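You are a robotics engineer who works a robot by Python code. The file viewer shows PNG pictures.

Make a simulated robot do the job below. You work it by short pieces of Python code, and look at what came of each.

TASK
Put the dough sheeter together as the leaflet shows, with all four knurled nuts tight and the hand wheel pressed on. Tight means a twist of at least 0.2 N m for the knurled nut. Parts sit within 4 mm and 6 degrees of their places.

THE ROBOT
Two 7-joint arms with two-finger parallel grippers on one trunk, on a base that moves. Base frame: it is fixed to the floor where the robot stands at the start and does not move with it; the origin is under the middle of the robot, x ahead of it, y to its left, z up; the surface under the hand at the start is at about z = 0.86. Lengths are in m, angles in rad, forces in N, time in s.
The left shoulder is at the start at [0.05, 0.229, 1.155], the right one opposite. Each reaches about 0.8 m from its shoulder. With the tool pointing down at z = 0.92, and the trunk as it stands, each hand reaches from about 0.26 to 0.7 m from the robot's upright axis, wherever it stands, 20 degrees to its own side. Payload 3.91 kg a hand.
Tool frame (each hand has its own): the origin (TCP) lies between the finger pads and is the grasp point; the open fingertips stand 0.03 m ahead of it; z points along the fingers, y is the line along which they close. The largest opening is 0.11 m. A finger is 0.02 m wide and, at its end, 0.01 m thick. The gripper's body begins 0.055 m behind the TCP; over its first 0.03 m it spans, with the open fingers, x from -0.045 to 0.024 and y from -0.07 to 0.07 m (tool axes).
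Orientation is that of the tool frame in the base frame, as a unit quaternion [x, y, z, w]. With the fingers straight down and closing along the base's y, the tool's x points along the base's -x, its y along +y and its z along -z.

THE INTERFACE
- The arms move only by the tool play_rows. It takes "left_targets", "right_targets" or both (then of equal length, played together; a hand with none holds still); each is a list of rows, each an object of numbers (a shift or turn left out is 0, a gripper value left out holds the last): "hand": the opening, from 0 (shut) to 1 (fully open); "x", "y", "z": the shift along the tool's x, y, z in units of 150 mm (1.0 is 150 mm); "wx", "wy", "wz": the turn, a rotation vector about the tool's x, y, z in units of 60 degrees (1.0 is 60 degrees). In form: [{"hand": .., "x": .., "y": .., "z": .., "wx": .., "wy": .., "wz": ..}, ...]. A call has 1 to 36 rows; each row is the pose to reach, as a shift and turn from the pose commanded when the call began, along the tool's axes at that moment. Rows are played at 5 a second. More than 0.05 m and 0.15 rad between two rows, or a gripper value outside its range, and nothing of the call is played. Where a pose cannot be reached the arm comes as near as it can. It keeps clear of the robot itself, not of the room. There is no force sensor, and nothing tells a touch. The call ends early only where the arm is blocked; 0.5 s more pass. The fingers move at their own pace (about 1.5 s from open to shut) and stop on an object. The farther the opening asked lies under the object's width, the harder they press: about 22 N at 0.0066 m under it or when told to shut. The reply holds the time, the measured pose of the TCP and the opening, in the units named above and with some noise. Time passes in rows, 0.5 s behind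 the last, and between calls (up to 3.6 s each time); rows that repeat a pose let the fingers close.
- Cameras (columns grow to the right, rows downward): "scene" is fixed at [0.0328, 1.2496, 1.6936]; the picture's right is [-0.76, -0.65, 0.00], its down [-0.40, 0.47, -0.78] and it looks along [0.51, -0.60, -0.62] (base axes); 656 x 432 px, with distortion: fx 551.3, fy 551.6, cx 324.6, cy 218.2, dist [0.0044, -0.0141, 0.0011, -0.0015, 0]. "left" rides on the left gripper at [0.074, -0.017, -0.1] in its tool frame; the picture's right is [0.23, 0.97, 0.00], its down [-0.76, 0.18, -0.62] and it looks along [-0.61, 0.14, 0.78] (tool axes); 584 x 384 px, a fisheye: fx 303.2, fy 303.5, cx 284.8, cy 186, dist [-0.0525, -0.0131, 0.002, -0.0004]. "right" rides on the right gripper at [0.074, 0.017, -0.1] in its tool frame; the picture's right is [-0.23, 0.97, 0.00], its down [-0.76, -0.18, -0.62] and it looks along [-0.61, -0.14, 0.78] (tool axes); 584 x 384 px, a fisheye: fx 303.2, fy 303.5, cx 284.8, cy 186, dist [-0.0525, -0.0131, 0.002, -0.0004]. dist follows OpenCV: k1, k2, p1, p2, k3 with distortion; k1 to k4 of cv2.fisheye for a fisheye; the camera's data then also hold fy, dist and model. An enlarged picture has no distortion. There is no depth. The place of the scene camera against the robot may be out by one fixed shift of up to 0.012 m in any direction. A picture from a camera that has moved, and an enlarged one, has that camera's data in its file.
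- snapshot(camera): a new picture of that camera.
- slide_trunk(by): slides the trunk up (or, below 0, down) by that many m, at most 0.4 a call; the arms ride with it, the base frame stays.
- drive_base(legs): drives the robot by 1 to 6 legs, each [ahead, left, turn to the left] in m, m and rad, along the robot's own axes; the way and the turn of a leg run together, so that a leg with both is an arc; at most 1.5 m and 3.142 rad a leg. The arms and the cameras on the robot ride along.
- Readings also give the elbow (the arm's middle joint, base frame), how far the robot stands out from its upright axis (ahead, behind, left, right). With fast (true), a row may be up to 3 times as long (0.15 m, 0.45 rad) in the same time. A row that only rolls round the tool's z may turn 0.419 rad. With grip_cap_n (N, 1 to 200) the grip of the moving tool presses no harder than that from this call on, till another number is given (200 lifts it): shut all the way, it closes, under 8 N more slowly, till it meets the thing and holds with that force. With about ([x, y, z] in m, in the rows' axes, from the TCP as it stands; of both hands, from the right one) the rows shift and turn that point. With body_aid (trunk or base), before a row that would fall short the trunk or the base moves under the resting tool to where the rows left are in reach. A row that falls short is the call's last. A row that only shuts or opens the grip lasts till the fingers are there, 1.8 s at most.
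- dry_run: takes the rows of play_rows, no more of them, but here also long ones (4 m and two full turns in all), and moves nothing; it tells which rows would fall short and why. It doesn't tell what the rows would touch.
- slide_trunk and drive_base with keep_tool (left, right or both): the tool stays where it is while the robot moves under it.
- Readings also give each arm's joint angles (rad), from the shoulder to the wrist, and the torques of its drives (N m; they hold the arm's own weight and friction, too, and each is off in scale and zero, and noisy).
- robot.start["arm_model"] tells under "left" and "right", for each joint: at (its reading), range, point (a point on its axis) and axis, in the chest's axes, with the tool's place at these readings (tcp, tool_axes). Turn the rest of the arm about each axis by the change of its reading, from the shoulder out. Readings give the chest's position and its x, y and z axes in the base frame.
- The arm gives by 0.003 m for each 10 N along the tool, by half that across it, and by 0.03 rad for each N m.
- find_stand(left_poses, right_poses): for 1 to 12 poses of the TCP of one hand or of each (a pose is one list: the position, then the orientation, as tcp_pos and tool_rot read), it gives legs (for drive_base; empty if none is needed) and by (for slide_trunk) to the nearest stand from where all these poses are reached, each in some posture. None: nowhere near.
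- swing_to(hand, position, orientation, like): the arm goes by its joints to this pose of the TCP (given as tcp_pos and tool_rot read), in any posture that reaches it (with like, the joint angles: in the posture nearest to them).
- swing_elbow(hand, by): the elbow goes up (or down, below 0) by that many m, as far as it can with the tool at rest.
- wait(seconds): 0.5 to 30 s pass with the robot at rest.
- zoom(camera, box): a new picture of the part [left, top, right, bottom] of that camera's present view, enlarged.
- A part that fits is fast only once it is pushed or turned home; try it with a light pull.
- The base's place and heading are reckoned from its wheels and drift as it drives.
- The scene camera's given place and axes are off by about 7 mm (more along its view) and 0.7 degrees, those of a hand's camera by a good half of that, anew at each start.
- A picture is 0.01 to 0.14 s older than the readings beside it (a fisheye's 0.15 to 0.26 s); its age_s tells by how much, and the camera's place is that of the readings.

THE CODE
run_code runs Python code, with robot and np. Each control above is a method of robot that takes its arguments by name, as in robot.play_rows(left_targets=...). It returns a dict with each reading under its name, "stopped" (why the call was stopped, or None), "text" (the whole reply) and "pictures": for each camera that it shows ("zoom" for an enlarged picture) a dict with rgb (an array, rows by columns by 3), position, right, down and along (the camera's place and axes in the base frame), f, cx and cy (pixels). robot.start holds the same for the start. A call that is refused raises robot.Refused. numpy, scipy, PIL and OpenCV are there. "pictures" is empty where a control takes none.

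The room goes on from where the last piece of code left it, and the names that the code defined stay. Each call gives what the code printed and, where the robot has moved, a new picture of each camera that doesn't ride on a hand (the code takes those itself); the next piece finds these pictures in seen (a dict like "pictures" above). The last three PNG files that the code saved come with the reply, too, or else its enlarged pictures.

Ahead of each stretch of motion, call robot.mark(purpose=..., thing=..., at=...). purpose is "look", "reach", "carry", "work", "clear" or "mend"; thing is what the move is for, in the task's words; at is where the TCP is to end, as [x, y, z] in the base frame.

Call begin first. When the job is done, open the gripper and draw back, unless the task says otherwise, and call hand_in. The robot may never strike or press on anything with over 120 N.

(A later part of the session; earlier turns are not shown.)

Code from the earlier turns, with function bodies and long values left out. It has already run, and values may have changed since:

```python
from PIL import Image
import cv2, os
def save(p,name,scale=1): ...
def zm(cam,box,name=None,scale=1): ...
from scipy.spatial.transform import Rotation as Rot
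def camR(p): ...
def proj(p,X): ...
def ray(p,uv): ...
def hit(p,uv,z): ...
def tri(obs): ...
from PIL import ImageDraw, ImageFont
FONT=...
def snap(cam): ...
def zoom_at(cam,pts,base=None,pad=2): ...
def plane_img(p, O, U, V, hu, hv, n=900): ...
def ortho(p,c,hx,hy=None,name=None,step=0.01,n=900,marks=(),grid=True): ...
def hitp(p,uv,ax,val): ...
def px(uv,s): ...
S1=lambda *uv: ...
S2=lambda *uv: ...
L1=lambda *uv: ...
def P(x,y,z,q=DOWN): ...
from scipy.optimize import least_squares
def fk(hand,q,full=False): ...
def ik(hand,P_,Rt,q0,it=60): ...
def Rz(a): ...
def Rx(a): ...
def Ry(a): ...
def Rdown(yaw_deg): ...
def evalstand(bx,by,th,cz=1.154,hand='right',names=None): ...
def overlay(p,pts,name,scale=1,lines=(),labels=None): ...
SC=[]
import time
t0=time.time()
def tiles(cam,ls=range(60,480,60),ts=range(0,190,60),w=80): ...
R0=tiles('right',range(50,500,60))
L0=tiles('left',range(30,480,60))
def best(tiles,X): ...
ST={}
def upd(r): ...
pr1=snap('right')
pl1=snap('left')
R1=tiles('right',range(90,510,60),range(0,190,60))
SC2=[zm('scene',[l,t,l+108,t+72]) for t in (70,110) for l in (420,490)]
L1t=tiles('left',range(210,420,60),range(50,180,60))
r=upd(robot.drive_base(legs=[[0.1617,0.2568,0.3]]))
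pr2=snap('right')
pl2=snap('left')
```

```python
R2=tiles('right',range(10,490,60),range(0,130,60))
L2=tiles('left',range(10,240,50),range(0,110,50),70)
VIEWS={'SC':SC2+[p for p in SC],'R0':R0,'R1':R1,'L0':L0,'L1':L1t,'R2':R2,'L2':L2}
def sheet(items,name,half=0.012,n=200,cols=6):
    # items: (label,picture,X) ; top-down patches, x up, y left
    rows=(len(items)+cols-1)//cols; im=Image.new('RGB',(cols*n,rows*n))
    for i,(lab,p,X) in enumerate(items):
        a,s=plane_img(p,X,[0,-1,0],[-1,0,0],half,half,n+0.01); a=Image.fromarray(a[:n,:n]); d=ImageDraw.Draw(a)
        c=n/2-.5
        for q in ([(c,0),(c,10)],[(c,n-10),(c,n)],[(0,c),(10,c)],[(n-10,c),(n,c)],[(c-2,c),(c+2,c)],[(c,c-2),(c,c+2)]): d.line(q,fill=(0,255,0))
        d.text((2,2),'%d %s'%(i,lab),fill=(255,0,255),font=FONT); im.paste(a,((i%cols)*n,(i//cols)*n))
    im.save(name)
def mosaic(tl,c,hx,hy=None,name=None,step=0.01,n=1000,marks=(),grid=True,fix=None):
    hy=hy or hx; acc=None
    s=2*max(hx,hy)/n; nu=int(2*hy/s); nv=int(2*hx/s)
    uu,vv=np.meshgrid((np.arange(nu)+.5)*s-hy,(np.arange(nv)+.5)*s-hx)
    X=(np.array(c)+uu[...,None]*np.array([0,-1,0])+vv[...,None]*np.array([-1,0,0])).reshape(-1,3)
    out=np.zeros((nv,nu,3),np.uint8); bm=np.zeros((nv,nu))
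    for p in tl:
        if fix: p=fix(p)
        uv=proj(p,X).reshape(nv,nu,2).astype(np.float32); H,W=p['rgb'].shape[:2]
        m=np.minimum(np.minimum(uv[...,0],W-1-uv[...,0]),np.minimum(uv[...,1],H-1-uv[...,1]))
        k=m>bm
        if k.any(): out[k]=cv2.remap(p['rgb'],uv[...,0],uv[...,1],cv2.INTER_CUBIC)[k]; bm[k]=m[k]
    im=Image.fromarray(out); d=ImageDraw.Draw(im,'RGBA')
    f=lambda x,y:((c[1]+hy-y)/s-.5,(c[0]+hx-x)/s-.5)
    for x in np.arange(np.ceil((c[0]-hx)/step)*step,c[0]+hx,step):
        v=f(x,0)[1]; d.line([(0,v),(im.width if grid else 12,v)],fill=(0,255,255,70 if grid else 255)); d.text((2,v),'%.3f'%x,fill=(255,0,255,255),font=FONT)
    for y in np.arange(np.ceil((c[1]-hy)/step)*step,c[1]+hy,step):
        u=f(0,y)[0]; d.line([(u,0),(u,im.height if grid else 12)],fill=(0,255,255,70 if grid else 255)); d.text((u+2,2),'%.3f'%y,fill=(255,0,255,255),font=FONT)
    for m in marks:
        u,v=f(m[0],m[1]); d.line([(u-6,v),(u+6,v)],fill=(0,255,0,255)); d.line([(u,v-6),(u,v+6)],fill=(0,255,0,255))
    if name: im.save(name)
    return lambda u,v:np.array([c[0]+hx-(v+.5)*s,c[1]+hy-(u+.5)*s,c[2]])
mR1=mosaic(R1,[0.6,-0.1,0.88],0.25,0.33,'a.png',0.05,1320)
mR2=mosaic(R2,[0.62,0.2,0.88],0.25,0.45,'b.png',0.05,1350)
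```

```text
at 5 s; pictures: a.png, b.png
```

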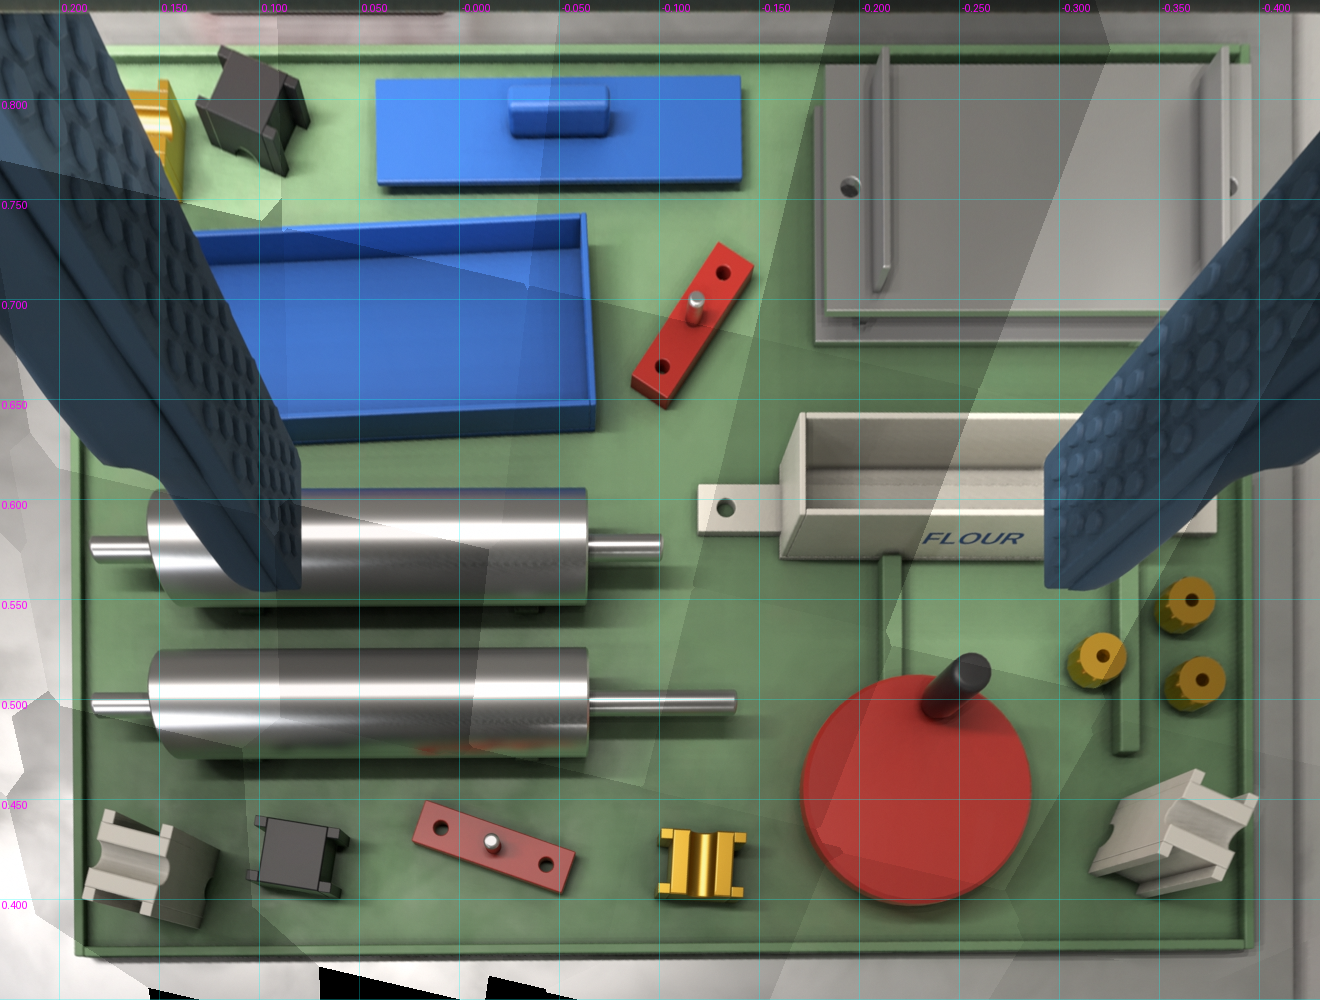

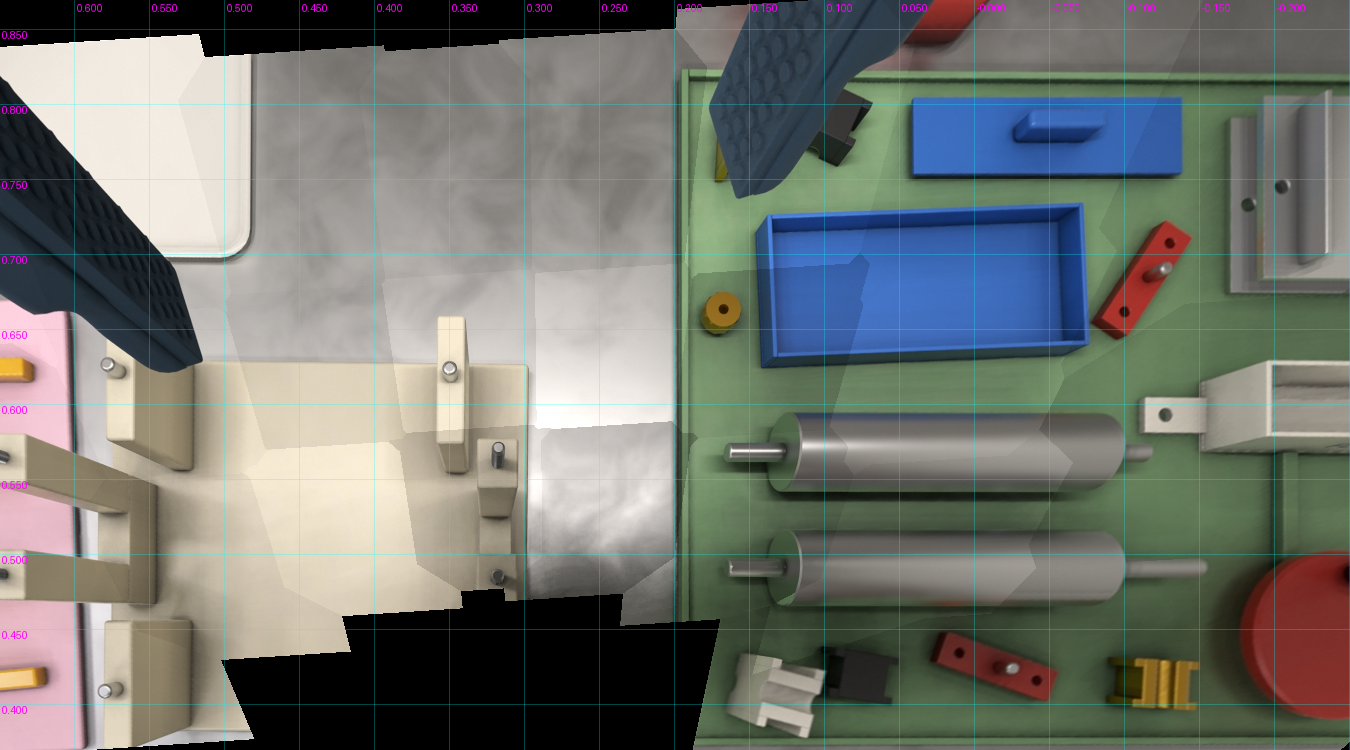

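```python
from scipy import ndimage as ndi
def lift(m,tl,u,v,z):
    X=m(u,v); C=tl[0]['position']; return C+(X-C)*(z-C[2])/(X[2]-C[2])
LM={}
for n,(u,v,z) in dict(sA1=(441,827,.877),sA2=(546,864,.877),sB1=(662,366,.877),sB2=(723,273,.877),n1=(1103,656,.884),n2=(1192,599,.884),n3=(1202,679,.884),fl=(726,507,.87),tb=(850,187,.888)).items(): LM[n]=lift(mR1,R1,u,v,z)
LM['n4']=lift(mR2,R2,723,309,.884)
RAD=dict(sA1=.0038,sA2=.0038,sB1=.0038,sB2=.0038,n1=.003,n2=.003,n3=.003,n4=.003,fl=.0047,tb=.0047)
def circ(p,X,r,search=0.006,pol=1,s=0.0001,rr=(0.85,1.15),nrm=None):
    # finds a circle of radius r in the plane through X (dark inside if pol=1)
    h=search+r*rr[1]+0.001; n=int(2*h/s)
    U,V=(np.array([0,-1.,0]),np.array([-1.,0,0])) if nrm is None else nrm
    a,s=plane_img(p,X,U,V,h,h,n+0.01); a=a.astype(float)
    g=np.log(a.sum(2)+30) ; g=ndi.gaussian_filter(g,2); gy,gx=np.gradient(g)
    th=np.linspace(0,2*np.pi,48,endpoint=False); cs,sn=np.cos(th),np.sin(th); c0=(a.shape[0]-1)/2
    def sc(cu,cv,R):
        uu=cu[:,None]+R*cs; vv=cv[:,None]+R*sn
        d=ndi.map_coordinates(gx,[vv,uu],order=1)*cs+ndi.map_coordinates(gy,[vv,uu],order=1)*sn
        d=np.abs(d) if pol==0 else d*pol
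        return np.tanh(d/0.04).mean(1)
    k=np.arange(-search/s,search/s+1,2); cu,cv=[x.ravel()+c0 for x in np.meshgrid(k,k)]
    b=max(((lambda v:(v.max(),cu[v.argmax()],cv[v.argmax()],R))(sc(cu,cv,R)) for R in np.linspace(rr[0],rr[1],7)*r/s))
    _,u0,v0,R=b
    # sub-pixel edges
    for it in range(2):
        t=np.arange(-5,5.01,.25); uu=u0+(R+t[None])*cs[:,None]; vv=v0+(R+t[None])*sn[:,None]
        gl=ndi.gaussian_filter(a.sum(2),1.5); ly,lx=np.gradient(gl)
        d=ndi.map_coordinates(lx,[vv,uu],order=1)*cs[:,None]+ndi.map_coordinates(ly,[vv,uu],order=1)*sn[:,None]
        d=np.abs(d) if pol==0 else d*pol
        rad=R+t[d.argmax(1)]; w=np.clip(d.max(1)/np.median(d.max(1)),0,1)
        f=least_squares(lambda x:w*(x[0]*cs+x[1]*sn+x[2]-rad),[0,0,R],loss='soft_l1',f_scale=.7).x
        u0+=f[0];v0+=f[1];R=f[2]
    return np.array(X)+U*(u0-c0)*s+V*(v0-c0)*s,R*s,b[0]
OBS=[]
vis={'R0':['sA1','sA2','sB2','sB1','n1','n2','n3','fl'],'R1':['sA1','sA2','sB1','sB2','n1','n2','n3','fl','tb'],'R2':['sA1','sA2','sB1','sB2','n4','fl','tb'],'L0':['sA1','sA2','fl'],'L2':['n4'],'SC':list(RAD)}
items=[]
for v,ns in vis.items():
    for n in ns:
        X=LM[n]+({'SC':np.array([0.012,-0.015,0])}.get(v,0)); p=best(VIEWS[v],X)
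        Y,R,s=circ(p,X,RAD[n],0.014 if v in('SC','R2','L2') else 0.008)
        items.append(('%s %s %.1f %.2f'%(v,n,R*1e3,s),p,Y)); OBS.append([v,n,p,proj(p,Y)[0]])
sheet(items,'a.png',0.012,170,8)
```

```text
at 5 s; pictures: a.png
```

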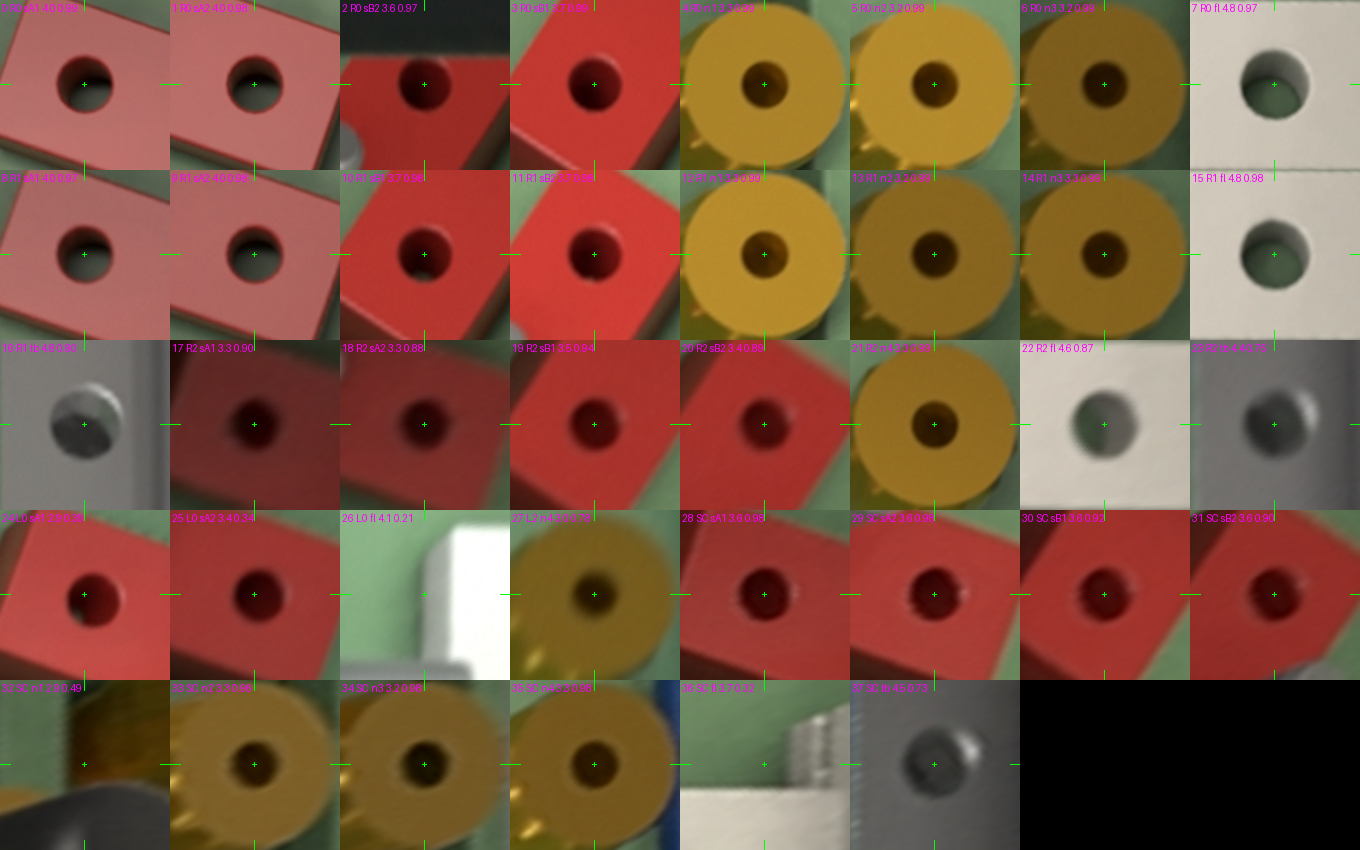

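```python
bad={24,25,26,32,36}
OBS=[o for i,o in enumerate(OBS) if i not in bad]
for n in ['sA1','sA2','fl']:
    p=best(L0,LM[n]); Y,R,s=circ(p,LM[n],RAD[n],0.018); print(n,Y-LM[n],R,s)
    if s>0.7: OBS.append(['L0',n,p,proj(p,Y)[0]])
LM['pFR']=lift(mR2,R2,449,371,.957); LM['pFL']=lift(mR2,R2,107,365,.957); LM['pNL']=lift(mR2,R2,104,691,.957)
LM['tFR']=lift(mR2,R2,498,449,1.022); LM['tNR']=lift(mR2,R2,497,576,1.022)
LM['pNR']=LM['pNL']+LM['pFR']-LM['pFL']; LM['tFL']=LM['tFR']+[0,0.225,0]; LM['tNL']=LM['tNR']+[0,0.225,0]
for n in LM: print(n,LM[n])
fvis={'SC':['pNR','pFR','pNL','pFL','tNR','tFR','tNL','tFL'],'R2':['pFR','pNL','pFL','tNR','tFR','tNL','tFL'],'L2':['pNR','pFR','pNL','pFL','tNR','tFR','tNL','tFL'],'L0':['pNR','pNL','tNR'],'L1':['pNR','pNL','tNR','tFR','pFR']}
items=[]
for v,ns in fvis.items():
    for n in ns:
        X=LM[n]+({'SC':np.array([0.012,-0.015,0])}.get(v,0)); p=best(VIEWS[v],X); items.append((v+' '+n,p,X))
sheet(items,'a.png',0.02,170,8)
```

```text
sA1 [-0.0081 -0.0101  0.    ] 0.0037014730392598808 0.9773543446802823
sA2 [-0.0085 -0.01    0.    ] 0.0035193635671058095 0.9736371509322232
fl [-0.0074 -0.0158  0.    ] 0.004731638090335651 0.8222121552206924
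sA1 [0.4369 0.0097 0.877 ]
sA2 [ 0.4183 -0.0432  0.877 ]
sB1 [ 0.669  -0.1016  0.877 ]
sB2 [ 0.7159 -0.1323  0.877 ]
n1 [ 0.52   -0.3193  0.884 ]
n2 [ 0.5483 -0.3634  0.884 ]
n3 [ 0.5086 -0.3683  0.884 ]
fl [ 0.6022 -0.135   0.87  ]
tb [ 0.7485 -0.1927  0.888 ]
n4 [0.6618 0.1691 0.884 ]
pFR [0.5934 0.345  0.957 ]
pFL [0.5967 0.5325 0.957 ]
pNL [0.4179 0.5342 0.957 ]
tFR [0.534  0.3185 1.022 ]
tNR [0.4771 0.319  1.022 ]
pNR [0.4147 0.3466 0.957 ]
tFL [0.534  0.5435 1.022 ]
tNL [0.4771 0.544  1.022 ]
at 5 s; pictures: a.png
```

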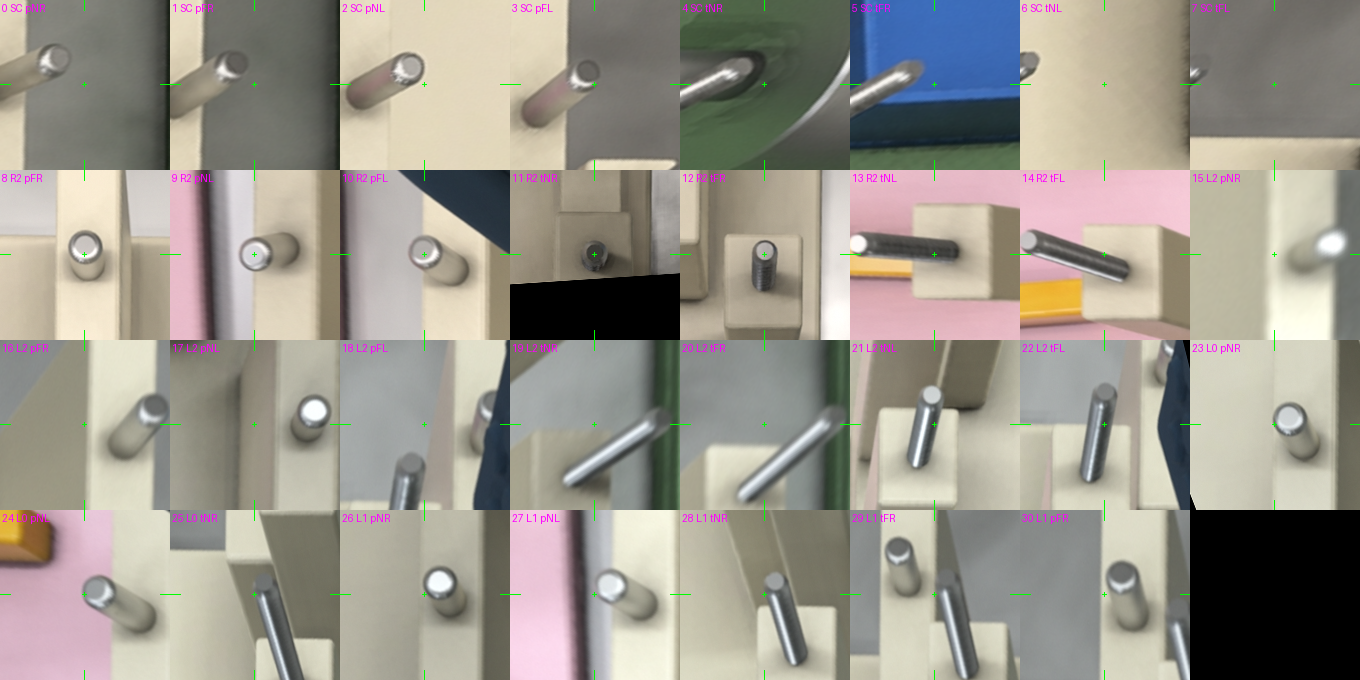

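```python
def clk(items,i,u,v,half,n,cols):
    lab,p,X=items[i]; s=2*half/n; du=u-(i%cols)*n-(n/2-.5); dv=v-(i//cols)*n-(n/2-.5)
    return (lab,p,np.array(X)+[-dv*s,-du*s,0])
cl={0:(55,58),1:(233,64),2:(409,67),3:(587,73),4:(745,66),5:(914,69),6:(1030,63),7:(1201,69),8:(85,245),9:(254,254),10:(423,250),11:(594,252),12:(765,250),13:(858,243),14:(1029,239),
15:(1332,243),16:(155,407),17:(314,411),19:(660,418),20:(834,417),21:(932,395),22:(1105,392),23:(1289,416),24:(96,590),25:(263,581),26:(439,581),27:(609,584),28:(775,581),29:(947,579),30:(1122,574)}
it2=[clk(items,i,*c,0.02,170,8) for i,c in cl.items()]
it3=[]
for lab,p,X in it2:
    Y,R,s=circ(p,X,0.0026 if lab.split()[1][0]=='p' else 0.0021,0.0007,pol=0,s=0.00005,rr=(0.9,1.1)); it3.append((lab+' %.1f'%(R*1e3),p,Y))
sheet(it3,'a.png',0.006,170,8)
```

```text
at 5 s; pictures: a.png
```

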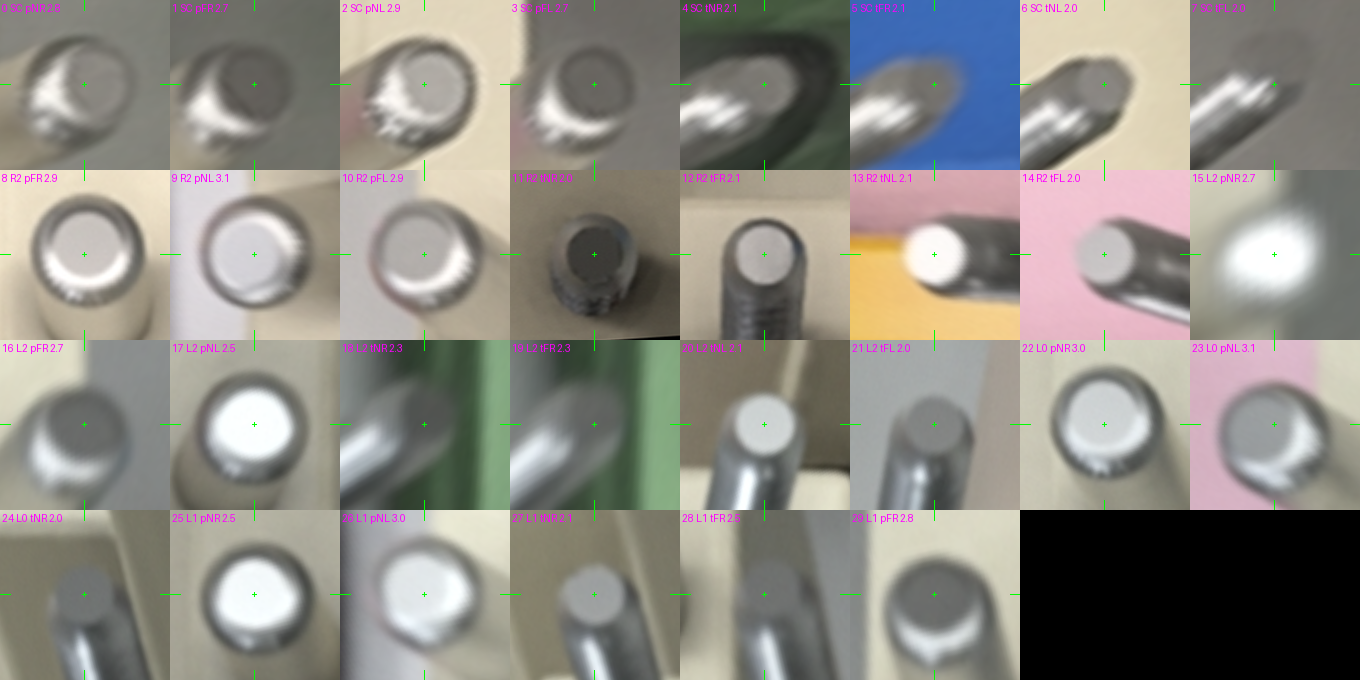

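```python
for i,c in {0:(93,80),1:(256,80),2:(433,83),3:(595,81),7:(1285,60),8:(87,244),9:(245,256),10:(416,247),15:(1280,250),16:(86,420),22:(1103,418),23:(1260,428),26:(417,591),28:(772,590),29:(935,592)}.items(): it3[i]=clk(it3,i,*c,0.006,170,8)
for lab,p,X in it3:
    v,n=lab.split()[:2]; OBS.append([v,n,p,proj(p,X)[0]])
# nominal mounts from the start readings
def mount_nom(h):
    sg=1 if h=='right' else -1
    al=np.array([-0.6075,-0.1415*sg,0.7816]); al/=np.linalg.norm(al)
    rt=np.cross([0,0,1.],al); rt/=np.linalg.norm(rt); rt*=np.sign(rt[1]); dn=np.cross(al,rt)
    return np.array([0.074,0.017*sg,-0.1]),np.array([rt,dn,al])
MN={h:mount_nom(h) for h in('left','right')}; print(MN)
def tool_of(p,h):
    t,M=MN[h]; Rc=Rot.from_matrix(camR(p)).as_matrix(); Rt=Rc.T@M
    return p['position']-Rt@t,Rt
print(tool_of(pr2,'right'),ST['right_tcp_pos'],Rot.from_quat(ST['right_tool_rot']).as_matrix())
print(tool_of(pl2,'left'),ST['left_tcp_pos'])
def intool(p,h):
    t,M=MN[h]; q=dict(p); q['position']=t; q['right'],q['down'],q['along']=M; return q
ims=[]
for h,base in (('right',pr2),('left',pl2)):
    for sg in (1,-1):
        pts=np.array([[x,sg*0.055,z] for x in(-.018,.018) for z in(-0.01,0.04)])
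        T,Rt=tool_of(base,h); z=zoom_at(h,pts@Rt.T+T,base); q=intool(z,h)
        a,s=plane_img(q,[0,sg*0.055,0.015],[1,0,0],[0,0,1],0.02,0.025,500); a=Image.fromarray(a); d=ImageDraw.Draw(a)
        d.line([(100,0),(100,400),(300,400),(300,0)],fill=(0,255,0)); ims.append((h,sg,q,a))
im=Image.new('RGB',(1600,500))
for i,x in enumerate(ims): im.paste(x[3],(400*i,0))
im=Image.fromarray((255*(np.array(im)/255.)**0.6).astype(np.uint8)); im.save('a.png')
```

```text
{'left': (array([ 0.074, -0.017, -0.1  ]), array([[ 0.2268,  0.9739, -0.    ],
       [-0.7612,  0.1773, -0.6238],
       [-0.6075,  0.1415,  0.7816]])), 'right': (array([ 0.074,  0.017, -0.1  ]), array([[-0.2268,  0.9739, -0.    ],
       [-0.7612, -0.1773, -0.6238],
       [-0.6075, -0.1415,  0.7816]]))}
(array([0.5351, 0.3256, 1.2137]), array([[-0.957 , -0.2902, -0.    ],
       [-0.2902,  0.957 ,  0.0007],
       [-0.0002,  0.0007, -1.    ]])) [0.537, 0.3275, 1.2135] [[-0.9568 -0.2908  0.    ]
 [-0.2908  0.9568  0.    ]
 [-0.      0.     -1.    ]]
(array([0.3519, 0.6243, 1.2845]), array([[-0.9565, -0.2916,  0.0017],
       [-0.2916,  0.9565,  0.0006],
       [-0.0018,  0.0001, -1.    ]])) [0.3506, 0.6238, 1.2841]
at 5 s; pictures: a.png
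```

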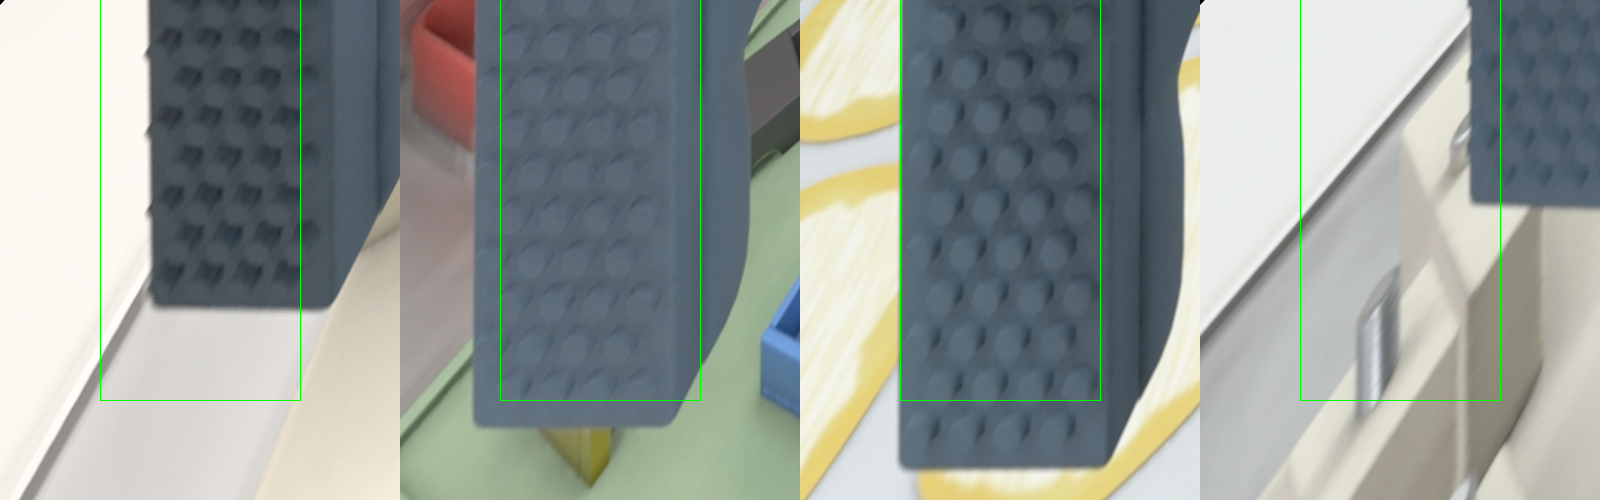

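```python
FOBS=[]
for i,cs in enumerate([[(151,307,-1),(331,307,1)],[(73,428,-1),(275,428,1)],[(99,468,-1),(308,468,1)],[(271,205,-1)]]):
    h,sg,q,_=ims[i]
    for u,v,xs in cs:
        X=np.array([(u+.5)*1e-4-0.02,sg*0.055,(v+.5)*1e-4-0.01]); d=X-q['position']; d=MN[h][1]@d; FOBS.append((h,sg,0.11,xs,d/np.linalg.norm(d)))
HAND=lambda v:{'R':'right','L':'left','S':'scene'}[v[0]]
PRE={'R0','R1','L0','L1'}
def dircam(p,uv): return camR(p)@ray(p,uv)
def rv(r): return Rot.from_rotvec(r).as_matrix()
CAL={}
def truepose(p,v,C,noise=True):
    h=HAND(v)
    if h=='scene':
        x=C['scene']; return p['position']+x[:3], rv(x[3:])@Rot.from_matrix(camR(p)).as_matrix()
    T,Rt=tool_of(p,h)
    if noise and v in C: T=T+C[v][:3]; Rt=rv(C[v][3:])@Rt
    if v in PRE:
        d=C['drift']; c=np.array([0.12,0.28,0]); Q=Rz(d[2]); T=Q@(T-c)+c+[d[0],d[1],0]; Rt=Q@Rt
    t,M=MN[h]; x=C[h]
    return T+Rt@(t+x[:3]), rv(x[3:])@M@Rt.T
EXTRA=[]
def BA(verbose=True):
    global CAL
    views=sorted({o[0] for o in OBS if o[0][0]!='S'}); names=sorted({o[1] for o in OBS})
    blocks=[('scene',6,[.012]*3+[.012]*3),('left',6,[.004]*3+[.006]*3),('right',6,[.004]*3+[.006]*3),('drift',3,[.005,.005,.01]),('fing',3,[.0005,.0007,.0004])]+[(v,6,[.0006]*3+[.001]*3) for v in views]
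    x0=np.concatenate([CAL.get(b[0],np.zeros(b[1])) for b in blocks]+[LM[n] for n in names]); sig=np.concatenate([b[2] for b in blocks]); nb=len(sig)
    D=np.array([dircam(o[2],o[3]) for o in OBS]); vp={o[0]:o[2] for o in OBS}
    vi={v:np.array([i for i,o in enumerate(OBS) if o[0]==v]) for v in vp}; ni=np.array([names.index(o[1]) for o in OBS])
    sg_=np.array([0.00018 if o[0][0]=='S' else 0.0005 for o in OBS])
    def unpack(x):
        C={};k=0
        for n,m,_ in blocks: C[n]=x[k:k+m];k+=m
        return C,x[k:].reshape(-1,3)
    def res(x,raw=False):
        C,X=unpack(x); r=np.zeros((len(OBS),3)); dist=np.zeros(len(OBS))
        for v,p in vp.items():
            T,Rc=truepose(p,v,C); c=(X[ni[vi[v]]]-T)@Rc.T; dist[vi[v]]=np.linalg.norm(c,axis=1); r[vi[v]]=c/dist[vi[v]][:,None]-D[vi[v]]
        f=[]
        for h,sg,gap,xs,d in FOBS:
            t,M=MN[h]; g=C['fing']; c=rv(C[h][3:])@M@(np.array([xs*(0.01+g[0]),sg*(gap/2+g[2]),0.03+g[1]])-t-C[h][:3]); f.append(c/np.linalg.norm(c)-d)
        if raw: return np.linalg.norm(r,axis=1)*dist,np.linalg.norm(f,axis=1)*0.15
        L=dict(zip(names,X))
        return np.r_[(r/sg_[:,None]).ravel(),np.ravel(f)/0.0012,x[:nb]/sig,[e(L,C) for e in EXTRA]]
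    s=least_squares(res,x0,x_scale=0.001,loss='soft_l1',f_scale=2.0)
    C,X=unpack(s.x); CAL=C; LM.update(dict(zip(names,X)))
    sd=np.sqrt(np.diag(np.linalg.inv(s.jac.T@s.jac))); S,SX=unpack(sd)
    r,f=res(s.x,True)
    if verbose:
        for n,_,_ in blocks: print(n,np.round(C[n]*1e3,2),'+-',np.round(S[n]*1e3,1))
        for n,x,e in zip(names,X,SX): print(n,x,np.round(e*1e3,1))
        print('rms mm',np.sqrt((r**2).mean())*1e3,[(o[0],o[1],round(a*1e3,2)) for o,a in zip(OBS,r) if a>0.0004],'fing',f*1e3)
# level things are level
for a,b in [('sA1','sA2'),('sA1','sB1'),('sB1','sB2'),('n1','n2'),('n2','n3'),('n3','n4'),('pNR','pFR'),('pFR','pFL'),('pFL','pNL'),('tNR','tFR'),('tFR','tFL'),('tFL','tNL')]:
    EXTRA.append(lambda L,C,a=a,b=b:(L[a][2]-L[b][2])/0.0002)
BA()
```

```text
scene [-5.18  7.85 10.92  7.36 -6.75  2.16] +- [1.8 2.  1.8 0.9 1.4 1.2]
left [-7.56  4.93  2.2  -9.68 -6.32  6.09] +- [0.5 0.3 1.1 1.7 1.4 1.2]
right [-0.07 -0.89  1.43  0.27  8.64  2.36] +- [0.6 0.3 1.1 1.5 1.6 1.1]
drift [ 0.84 -2.68 -7.45] +- [0.9 1.  1.1]
fing [-0.36 -0.07  0.14] +- [0.1 0.7 0.4]
L0 [ 0.45 -0.06  0.63  0.2  -0.63  0.32] +- [0.5 0.4 0.4 0.8 1.  0.8]
L1 [-0.31 -0.11 -0.17  0.22 -0.05 -0.27] +- [0.5 0.5 0.5 0.9 0.9 0.9]
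L2 [-0.74 -0.06 -0.17 -0.62  0.88 -0.08] +- [0.6 0.5 0.5 0.9 1.  0.9]
R0 [ 0.3   0.03  0.25  0.24 -0.51 -0.23] +- [0.4 0.4 0.5 0.9 0.9 0.8]
R1 [-0.42  0.1  -0.69  0.22  0.96  0.2 ] +- [0.5 0.5 0.5 0.9 1.  0.8]
R2 [ 0.74  0.08  0.1  -0.29 -0.51 -0.44] +- [0.6 0.5 0.4 0.9 0.9 0.9]
fl [ 0.5973 -0.146   0.8692] [1.3 1.3 1.6]
n1 [ 0.5158 -0.3316  0.8803] [1.5 1.7 1.6]
n2 [ 0.5434 -0.3765  0.8803] [1.5 1.9 1.6]
n3 [ 0.5035 -0.3813  0.8803] [1.5 1.9 1.6]
n4 [0.6647 0.1624 0.8803] [1.2 0.9 1.6]
pFL [0.5979 0.5252 0.9603] [1.  0.6 1.5]
pFR [0.5956 0.3404 0.9603] [1.  0.6 1.5]
pNL [0.4209 0.5272 0.9602] [0.8 0.6 1.5]
pNR [0.4187 0.3426 0.9603] [0.8 0.6 1.5]
sA1 [0.4344 0.0005 0.8736] [1.1 1.  1.5]
sA2 [ 0.4154 -0.0524  0.8736] [1.1 1.  1.5]
sB1 [ 0.6662 -0.1138  0.8735] [1.4 1.3 1.5]
sB2 [ 0.713  -0.1452  0.8735] [1.5 1.4 1.6]
tFL [0.5376 0.552  1.0264] [0.9 0.6 1.4]
tFR [0.5347 0.3151 1.0265] [0.9 0.6 1.4]
tNL [0.4814 0.5526 1.0264] [0.9 0.6 1.4]
tNR [0.4785 0.3158 1.0267] [0.9 0.5 1.4]
tb [ 0.7423 -0.205   0.8874] [1.6 1.5 1.6]
rms mm 0.15413571700095158 [('L2', 'pNR', np.float64(0.48)), ('L2', 'pFR', np.float64(0.48)), ('L2', 'tNR', np.float64(0.44)), ('L2', 'tFR', np.float64(0.41))] fing [0.056  0.1698 0.0726 0.2021 0.075  0.0262 0.1304]
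at 5 s; pictures: none, as the robot has not moved
```

```python
def fixp(p,v):
    T,Rc=truepose(p,v,CAL); q=dict(p); q['position']=T; q['right'],q['down'],q['along']=Rc; return q
def fixall(v): return [fixp(p,v) for p in VIEWS[v]]
# ---- model = list of boxes (lo,hi) in the part frame, plus extra circles
def box_edges(lo,hi):
    E=[]
    for a in range(3):
        b,c=[k for k in range(3) if k!=a]
        for sb in(0,1):
            for sc_ in(0,1):
                p=np.zeros(3);q=np.zeros(3); p[a]=lo[a];q[a]=hi[a]; p[b]=q[b]=(lo,hi)[sb][b]; p[c]=q[c]=(lo,hi)[sc_][c]
                nb=np.zeros(3);nb[b]=2*sb-1;nc=np.zeros(3);nc[c]=2*sc_-1
                E.append((p,q,nb,nc))
    return E
def inside(X,boxes,e=0):
    k=np.zeros(len(X),bool)
    for lo,hi in boxes: k|=((X>np.array(lo)-e)&(X<np.array(hi)+e)).all(1)
    return k
def occluded(X,C,boxes,e=-0.0002):
    d=C-X; d=np.where(np.abs(d)<1e-9,1e-9,d); k=np.zeros(len(X),bool)
    for lo,hi in boxes:
        t1=(np.array(lo)-e-X)/d; t2=(np.array(hi)+e-X)/d; a=np.minimum(t1,t2).max(1); b=np.maximum(t1,t2).min(1); k|=(b>np.maximum(a,0))&(a<1)
    return k
def samples(model,counts=None,ds=0.0015):
    P_=[];T=[];ok=[];cn=[];j=0; boxes=model['boxes']
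    for lo,hi in boxes:
        for p,q,nb,nc in box_edges(lo,hi):
            L=np.linalg.norm(q-p); n=counts[j] if counts else int(min(25,max(2,L/ds))); cn.append(n); j+=1
            t=(np.arange(n)+1)/(n+1); X=p+t[:,None]*(q-p); P_.append(X); T.append(np.tile((q-p)/L,(n,1)))
            if counts is None:
                e=0.0002; ok.append(~(inside(X+e*(nb-nc),boxes)|inside(X+e*(nc-nb),boxes)|inside(X+e*(nb+nc),boxes)))
    for c,r,ax in model.get('circles',[]):
        th=np.linspace(0,2*np.pi,36,endpoint=False); u=np.eye(3)[(ax+1)%3]; v=np.eye(3)[(ax+2)%3]
        P_.append(np.array(c)+r*(np.cos(th)[:,None]*u+np.sin(th)[:,None]*v)); T.append(-np.sin(th)[:,None]*u+np.cos(th)[:,None]*v); ok.append(np.ones(36,bool))
    P_=np.vstack(P_); T=np.vstack(T)
    if counts: return P_,T
    ok=np.concatenate(ok)
    if 'skip' in model: ok&=~model['skip'](P_)
    return P_,T,ok,cn
def finger_boxes(gap):
    B=[((-0.024,-0.07,-0.2),(0.024,0.07,-0.055))]
    for s in(1,-1):
        y=sorted([s*gap/2,s*(gap/2+0.013)]); B.append(((-0.0105,y[0],-0.06),(0.0105,y[1],0.0303)))
    return B
def gradimg(p):
    if '_g' not in p:
        a=np.sqrt(p['rgb'].astype(np.float32)+4); a=cv2.GaussianBlur(a,(0,0),1.0); p['_g']=(cv2.Sobel(a,cv2.CV_32F,1,0)/8,cv2.Sobel(a,cv2.CV_32F,0,1)/8)
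    return p['_g']
def edgefit(fn,x0,free,pics,searches=(0.003,0.0015,0.0008,0.0005),name=None,prior=None,thr=0.06,verbose=True,show=None,zs=500):
    # fn(x dict)->(model,R,t); pics: list of lists of tiles (one list per view); tile['occ']=(T,Rt,gap) marks the fingers
    x=dict(x0)
    for sr in searches:
        m,R,t=fn(x); Pm,Tm,ok,cn=samples(m); X=Pm@R.T+t; M=[]
        for tl in pics:
            C=tl[0]['position']; k=ok&~occluded(Pm,R.T@(C-t),m['boxes']+m.get('occ',[]))
            if 'occ' in tl[0]:
                T,Rt,gap=tl[0]['occ']; k&=~occluded((X-T)@Rt,Rt.T@(C-T),finger_boxes(gap),0.0005)
            mg=[]
            for p in tl:
                uv=proj(p,X); H,W=p['rgb'].shape[:2]; mg.append(np.minimum(np.minimum(uv[:,0],W-uv[:,0]),np.minimum(uv[:,1],H-uv[:,1]))*((X-C)@p['along']>0))
            mg=np.array(mg); w=mg.argmax(0); k&=mg.max(0)>12
            for j,p in enumerate(tl):
                idx=np.where(k&(w==j))[0]
                if not len(idx): continue
                uv=proj(p,X[idx]); tv=proj(p,X[idx]+1e-4*Tm[idx]@R.T)-uv; nv=np.c_[-tv[:,1],tv[:,0]]; nv/=np.linalg.norm(nv,axis=1)[:,None]+1e-12
                mmpx=((X[idx]-C)@p['along'])/p['f']; rg=max(2.0,sr/np.median(mmpx)); tt=np.arange(-rg,rg+.01,0.25)
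                U=(uv[:,0,None]+tt*nv[:,0,None]).astype(np.float32); V=(uv[:,1,None]+tt*nv[:,1,None]).astype(np.float32)
                gx,gy=gradimg(p); ax=cv2.remap(gx,U,V,cv2.INTER_LINEAR); ay=cv2.remap(gy,U,V,cv2.INTER_LINEAR)
                g=np.linalg.norm(ax*nv[:,0,None,None]+ay*nv[:,1,None,None],axis=2); g=ndi.gaussian_filter1d(g,2,axis=1)
                pk=np.zeros_like(g,bool); pk[:,1:-1]=(g[:,1:-1]>=g[:,:-2])&(g[:,1:-1]>=g[:,2:])
                s=np.where(pk,np.sqrt(g)*np.exp(-0.5*(tt/rg)**2),0); b=s.argmax(1); gb=g[np.arange(len(b)),b]; good=(s.max(1)>0)&(gb>thr)
                if good.any(): M.append((p,idx[good],(uv+tt[b][:,None]*nv)[good],nv[good],mmpx[good],np.sqrt(np.clip(gb[good]/0.3,0,1))))
        def res(v,raw=False):
            y=dict(x); y.update(zip(free,v)); m,R,t=fn(y); Pm,_=samples(m,cn); X=Pm@R.T+t
            r=np.concatenate([((proj(p,X[i])-uv)*nv).sum(1)*mm*w for p,i,uv,nv,mm,w in M])
            if raw: return r
            return np.r_[r,[(y[k]-x0[k])/s*0.0005 for k,s in (prior or {}).items()]]
        s=least_squares(res,[x[k] for k in free],x_scale=0.001,loss='cauchy',f_scale=max(sr/4,0.00015)); x.update(zip(free,s.x))
    r=res(s.x,True)
    if verbose: print({k:round(float(x[k]),4) for k in free},'n',len(r),'med mm %.2f'%(np.median(abs(r))*1e3))
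    if name: drawfit(fn,x,show or pics,name,zs)
    return x
def vcam(tl,X,half,n):
    C=tl[0]['position']; al=np.array(X)-C; D=np.linalg.norm(al); al/=D
    rt=np.cross(tl[0]['down'],al); rt/=np.linalg.norm(rt); dn=np.cross(al,rt)
    q=dict(position=C,right=rt,down=dn,along=al,f=n/2/half*D,cx=(n-1)/2,cy=(n-1)/2)
    uu,vv=np.meshgrid((np.arange(n)-q['cx'])/q['f'],(np.arange(n)-q['cy'])/q['f']); Xs=(C+al+uu[...,None]*rt+vv[...,None]*dn).reshape(-1,3)
    out=np.zeros((n,n,3),np.uint8); bm=np.zeros((n,n))
    for p in tl:
        uv=proj(p,Xs).reshape(n,n,2).astype(np.float32); H,W=p['rgb'].shape[:2]
        m=np.minimum(np.minimum(uv[...,0],W-1-uv[...,0]),np.minimum(uv[...,1],H-1-uv[...,1])); k=m>bm
        if k.any(): out[k]=cv2.remap(p['rgb'],uv[...,0],uv[...,1],cv2.INTER_CUBIC)[k]; bm[k]=m[k]
    q['rgb']=out; return q
def drawfit(fn,x,pics,name,n=500,half=None,ctr=None):
    m,R,t=fn(x); Pm,Tm,ok,cn=samples(m,ds=0.001); X=Pm@R.T+t; c=(X.min(0)+X.max(0))/2 if ctr is None else np.array(ctr); half=half or np.linalg.norm(X-c,axis=1).max()*1.15
    cols=min(len(pics),3); im=Image.new('RGB',(n*cols,n*((len(pics)+cols-1)//cols)))
    for i,tl in enumerate(pics):
        q=vcam(tl,c,half,n); k=ok&~occluded(Pm,R.T@(q['position']-t),m['boxes']+m.get('occ',[])); a=Image.fromarray(q['rgb']); d=ImageDraw.Draw(a)
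        for u,v in proj(q,X[k]): d.ellipse([u-.8,v-.8,u+.8,v+.8],fill=(255,0,255))
        im.paste(a,((i%cols)*n,(i//cols)*n))
    im.save(name)
def B(cx,cy,hx,hy,z0,z1): return ((cx-hx,cy-hy,z0),(cx+hx,cy+hy,z1))
def frame_fn(x):
    b=[B(0,0,x['bx'],x['by'],x['zb']-0.009,x['zb'])]
    for s in(1,-1):
        b.append(B(0,s*x['py'],x['px']+x['pw'],x['pt'],x['zb'],x['zs']))
        for r in(1,-1):
            b.append(B(r*x['px'],s*x['py'],x['pw'],x['pt'],x['zs'],x['zp'])); b.append(B(r*x['wx'],s*x['wy'],x['ww'],x['wt'],x['zb'],x['zw']))
    return dict(boxes=b),Rz(x['a']),np.array([x['x'],x['y'],0])
FR=dict(x=0.508,y=0.4339,a=-0.0122,bx=0.127,by=0.142,zb=0.873,zs=0.907,zp=0.999,zw=0.949,px=0.0281,py=0.1184,pw=0.012,pt=0.010,wx=0.0885,wy=0.0924,ww=0.035,wt=0.0075)
def withocc(v):
    tl=fixall(v)
    if v[0]!='S':
        h=HAND(v); t,M=MN[h]; x=CAL[h]; Rt=(M.T@rv(x[3:]).T@camR(tl[0])).T; T=tl[0]['position']-Rt@(t+x[:3])
        for p in tl: p['occ']=(T,Rt,0.11)
    return tl
FV={v:withocc(v) for v in VIEWS}
FR=edgefit(frame_fn,FR,list(FR),[FV[v] for v in('SC','R2','L2','L0','L1')],searches=(0.004,0.002,0.001,0.0007))
drawfit(frame_fn,FR,[FV['SC']],'a.png',1100); drawfit(frame_fn,FR,[FV['R2']],'b.png',1100)
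```

```text
{'x': 0.5082, 'y': 0.4338, 'a': -0.0121, 'bx': 0.1252, 'by': 0.1403, 'zb': 0.8705, 'zs': 0.9062, 'zp': 0.9976, 'zw': 0.9472, 'px': 0.0279, 'py': 0.1185, 'pw': 0.0118, 'pt': 0.0097, 'wx': 0.0864, 'wy': 0.0924, 'ww': 0.0356, 'wt': 0.0075} n 4426 med mm 0.19
at 5 s; pictures: a.png, b.png
```

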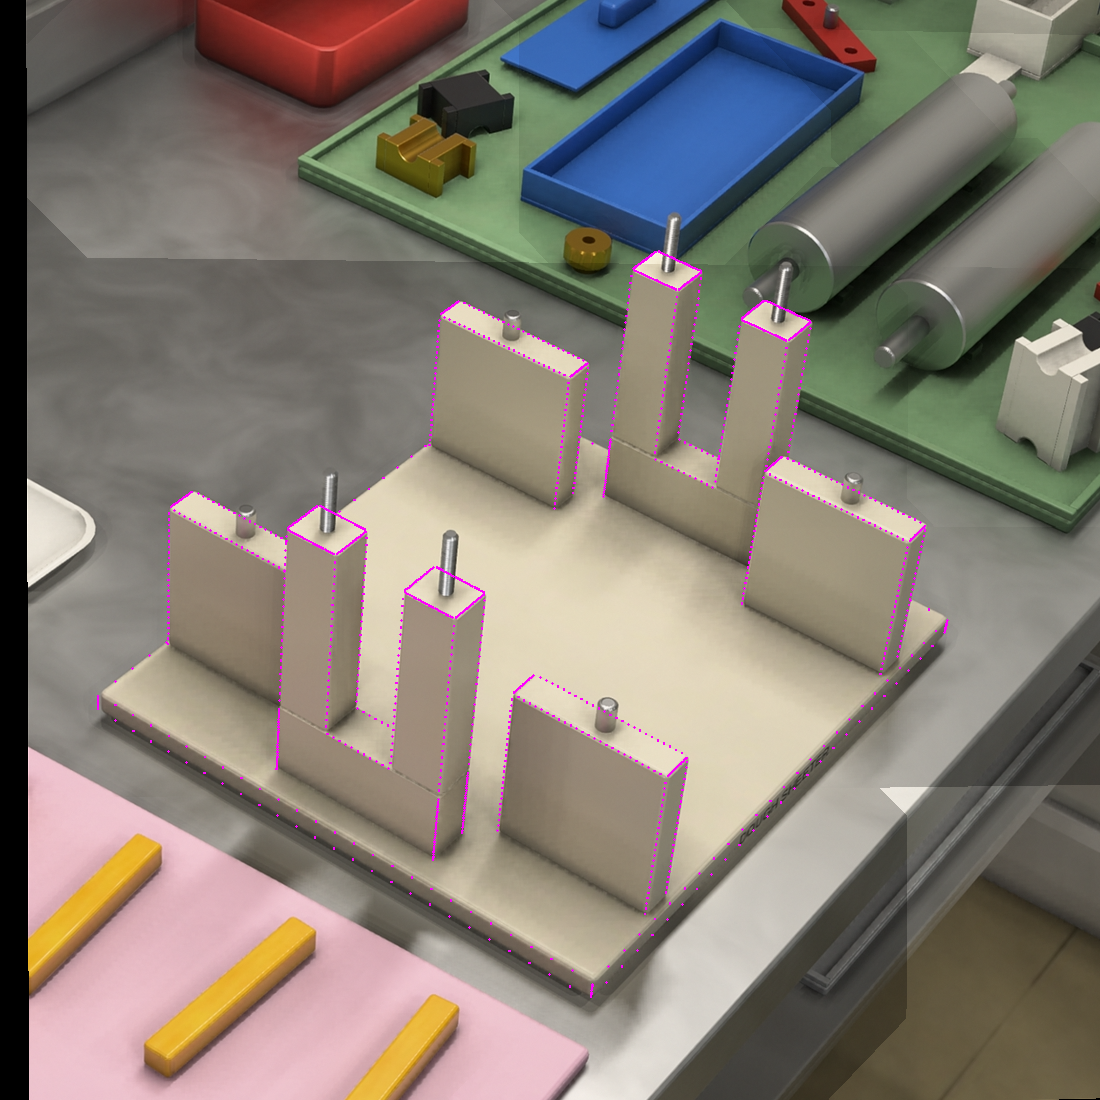

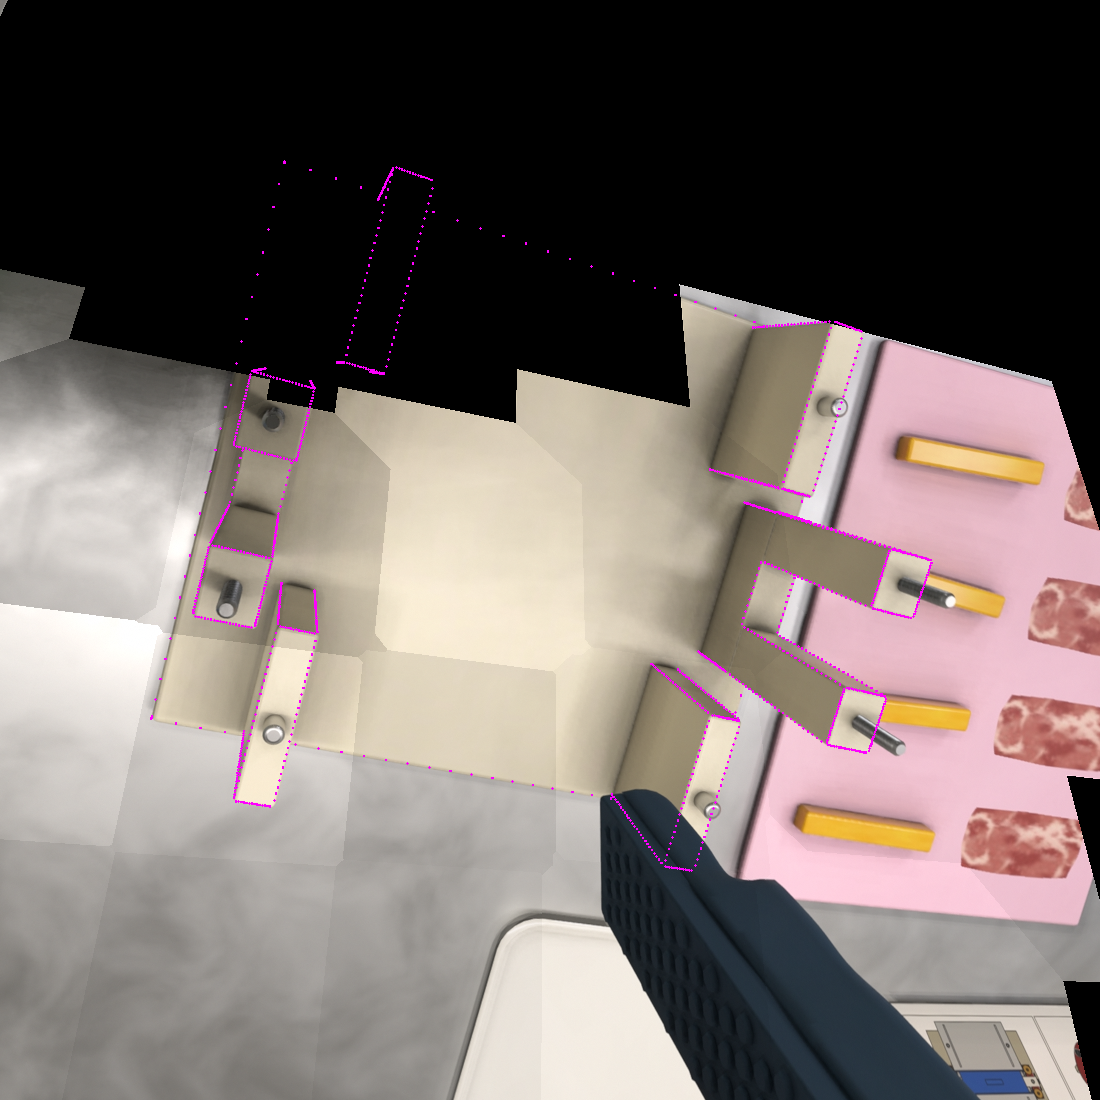

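```python
def block_model(x):
    cw,cl,ex,et,h=x['cw'],x['cl'],x['ex'],x['et'],x['h']
    b=[((-cw,-cl,0),(cw,cl,h))]
    for s in(1,-1): b.append(((-ex,min(s*cl,s*(cl-et)),0),(ex,max(s*cl,s*(cl-et)),h)))
    return dict(boxes=b,skip=lambda P_:(abs(P_[:,0])<0.007))
def block_fn(x): return block_model(x),Rz(x['a']),np.array([x['x'],x['y'],x['z']])
mR1=mosaic(FV['R1'],[0.6,-0.1,0.883],0.25,0.33,None,0.05,1320)
def toph(m,tl,u,v,z): return lift(m,tl,u,v,z)
base=dict(cw=0.015,cl=0.0165,ex=0.0215,et=0.005,z=0.864)
PT={}
PT['brassA']=dict(base,x=0.4143,y=-0.1312,a=np.radians(87),h=0.02)
PT['blackA']=dict(base,x=0.421,y=0.073,a=np.radians(79),h=0.02)
PT['whiteA']=dict(base,x=0.416,y=0.137,a=np.radians(-13),h=0.054)
PT['whiteB']=dict(base,x=0.425,y=-0.349,a=np.radians(-25),h=0.054)
PT['blackB']=dict(base,x=0.788,y=0.094,a=np.radians(60),h=0.02)
PT['brassB']=dict(base,x=0.772,y=0.145,a=np.radians(0),h=0.02)
def multi(names,views,name,n=300):
    im=Image.new('RGB',(n*len(names),n*len(views)))
    for i,k in enumerate(names):
        for j,v in enumerate(views):
            drawfit(FN.get(k,block_fn),PT[k],[FV[v]],'t.png',n); im.paste(Image.open('t.png'),(i*n,j*n))
    os.remove('t.png'); im.save(name)
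FN={}
multi(list(PT),['SC','R1','R2'],'a.png',260)
```

```text
at 5 s; pictures: a.png
```

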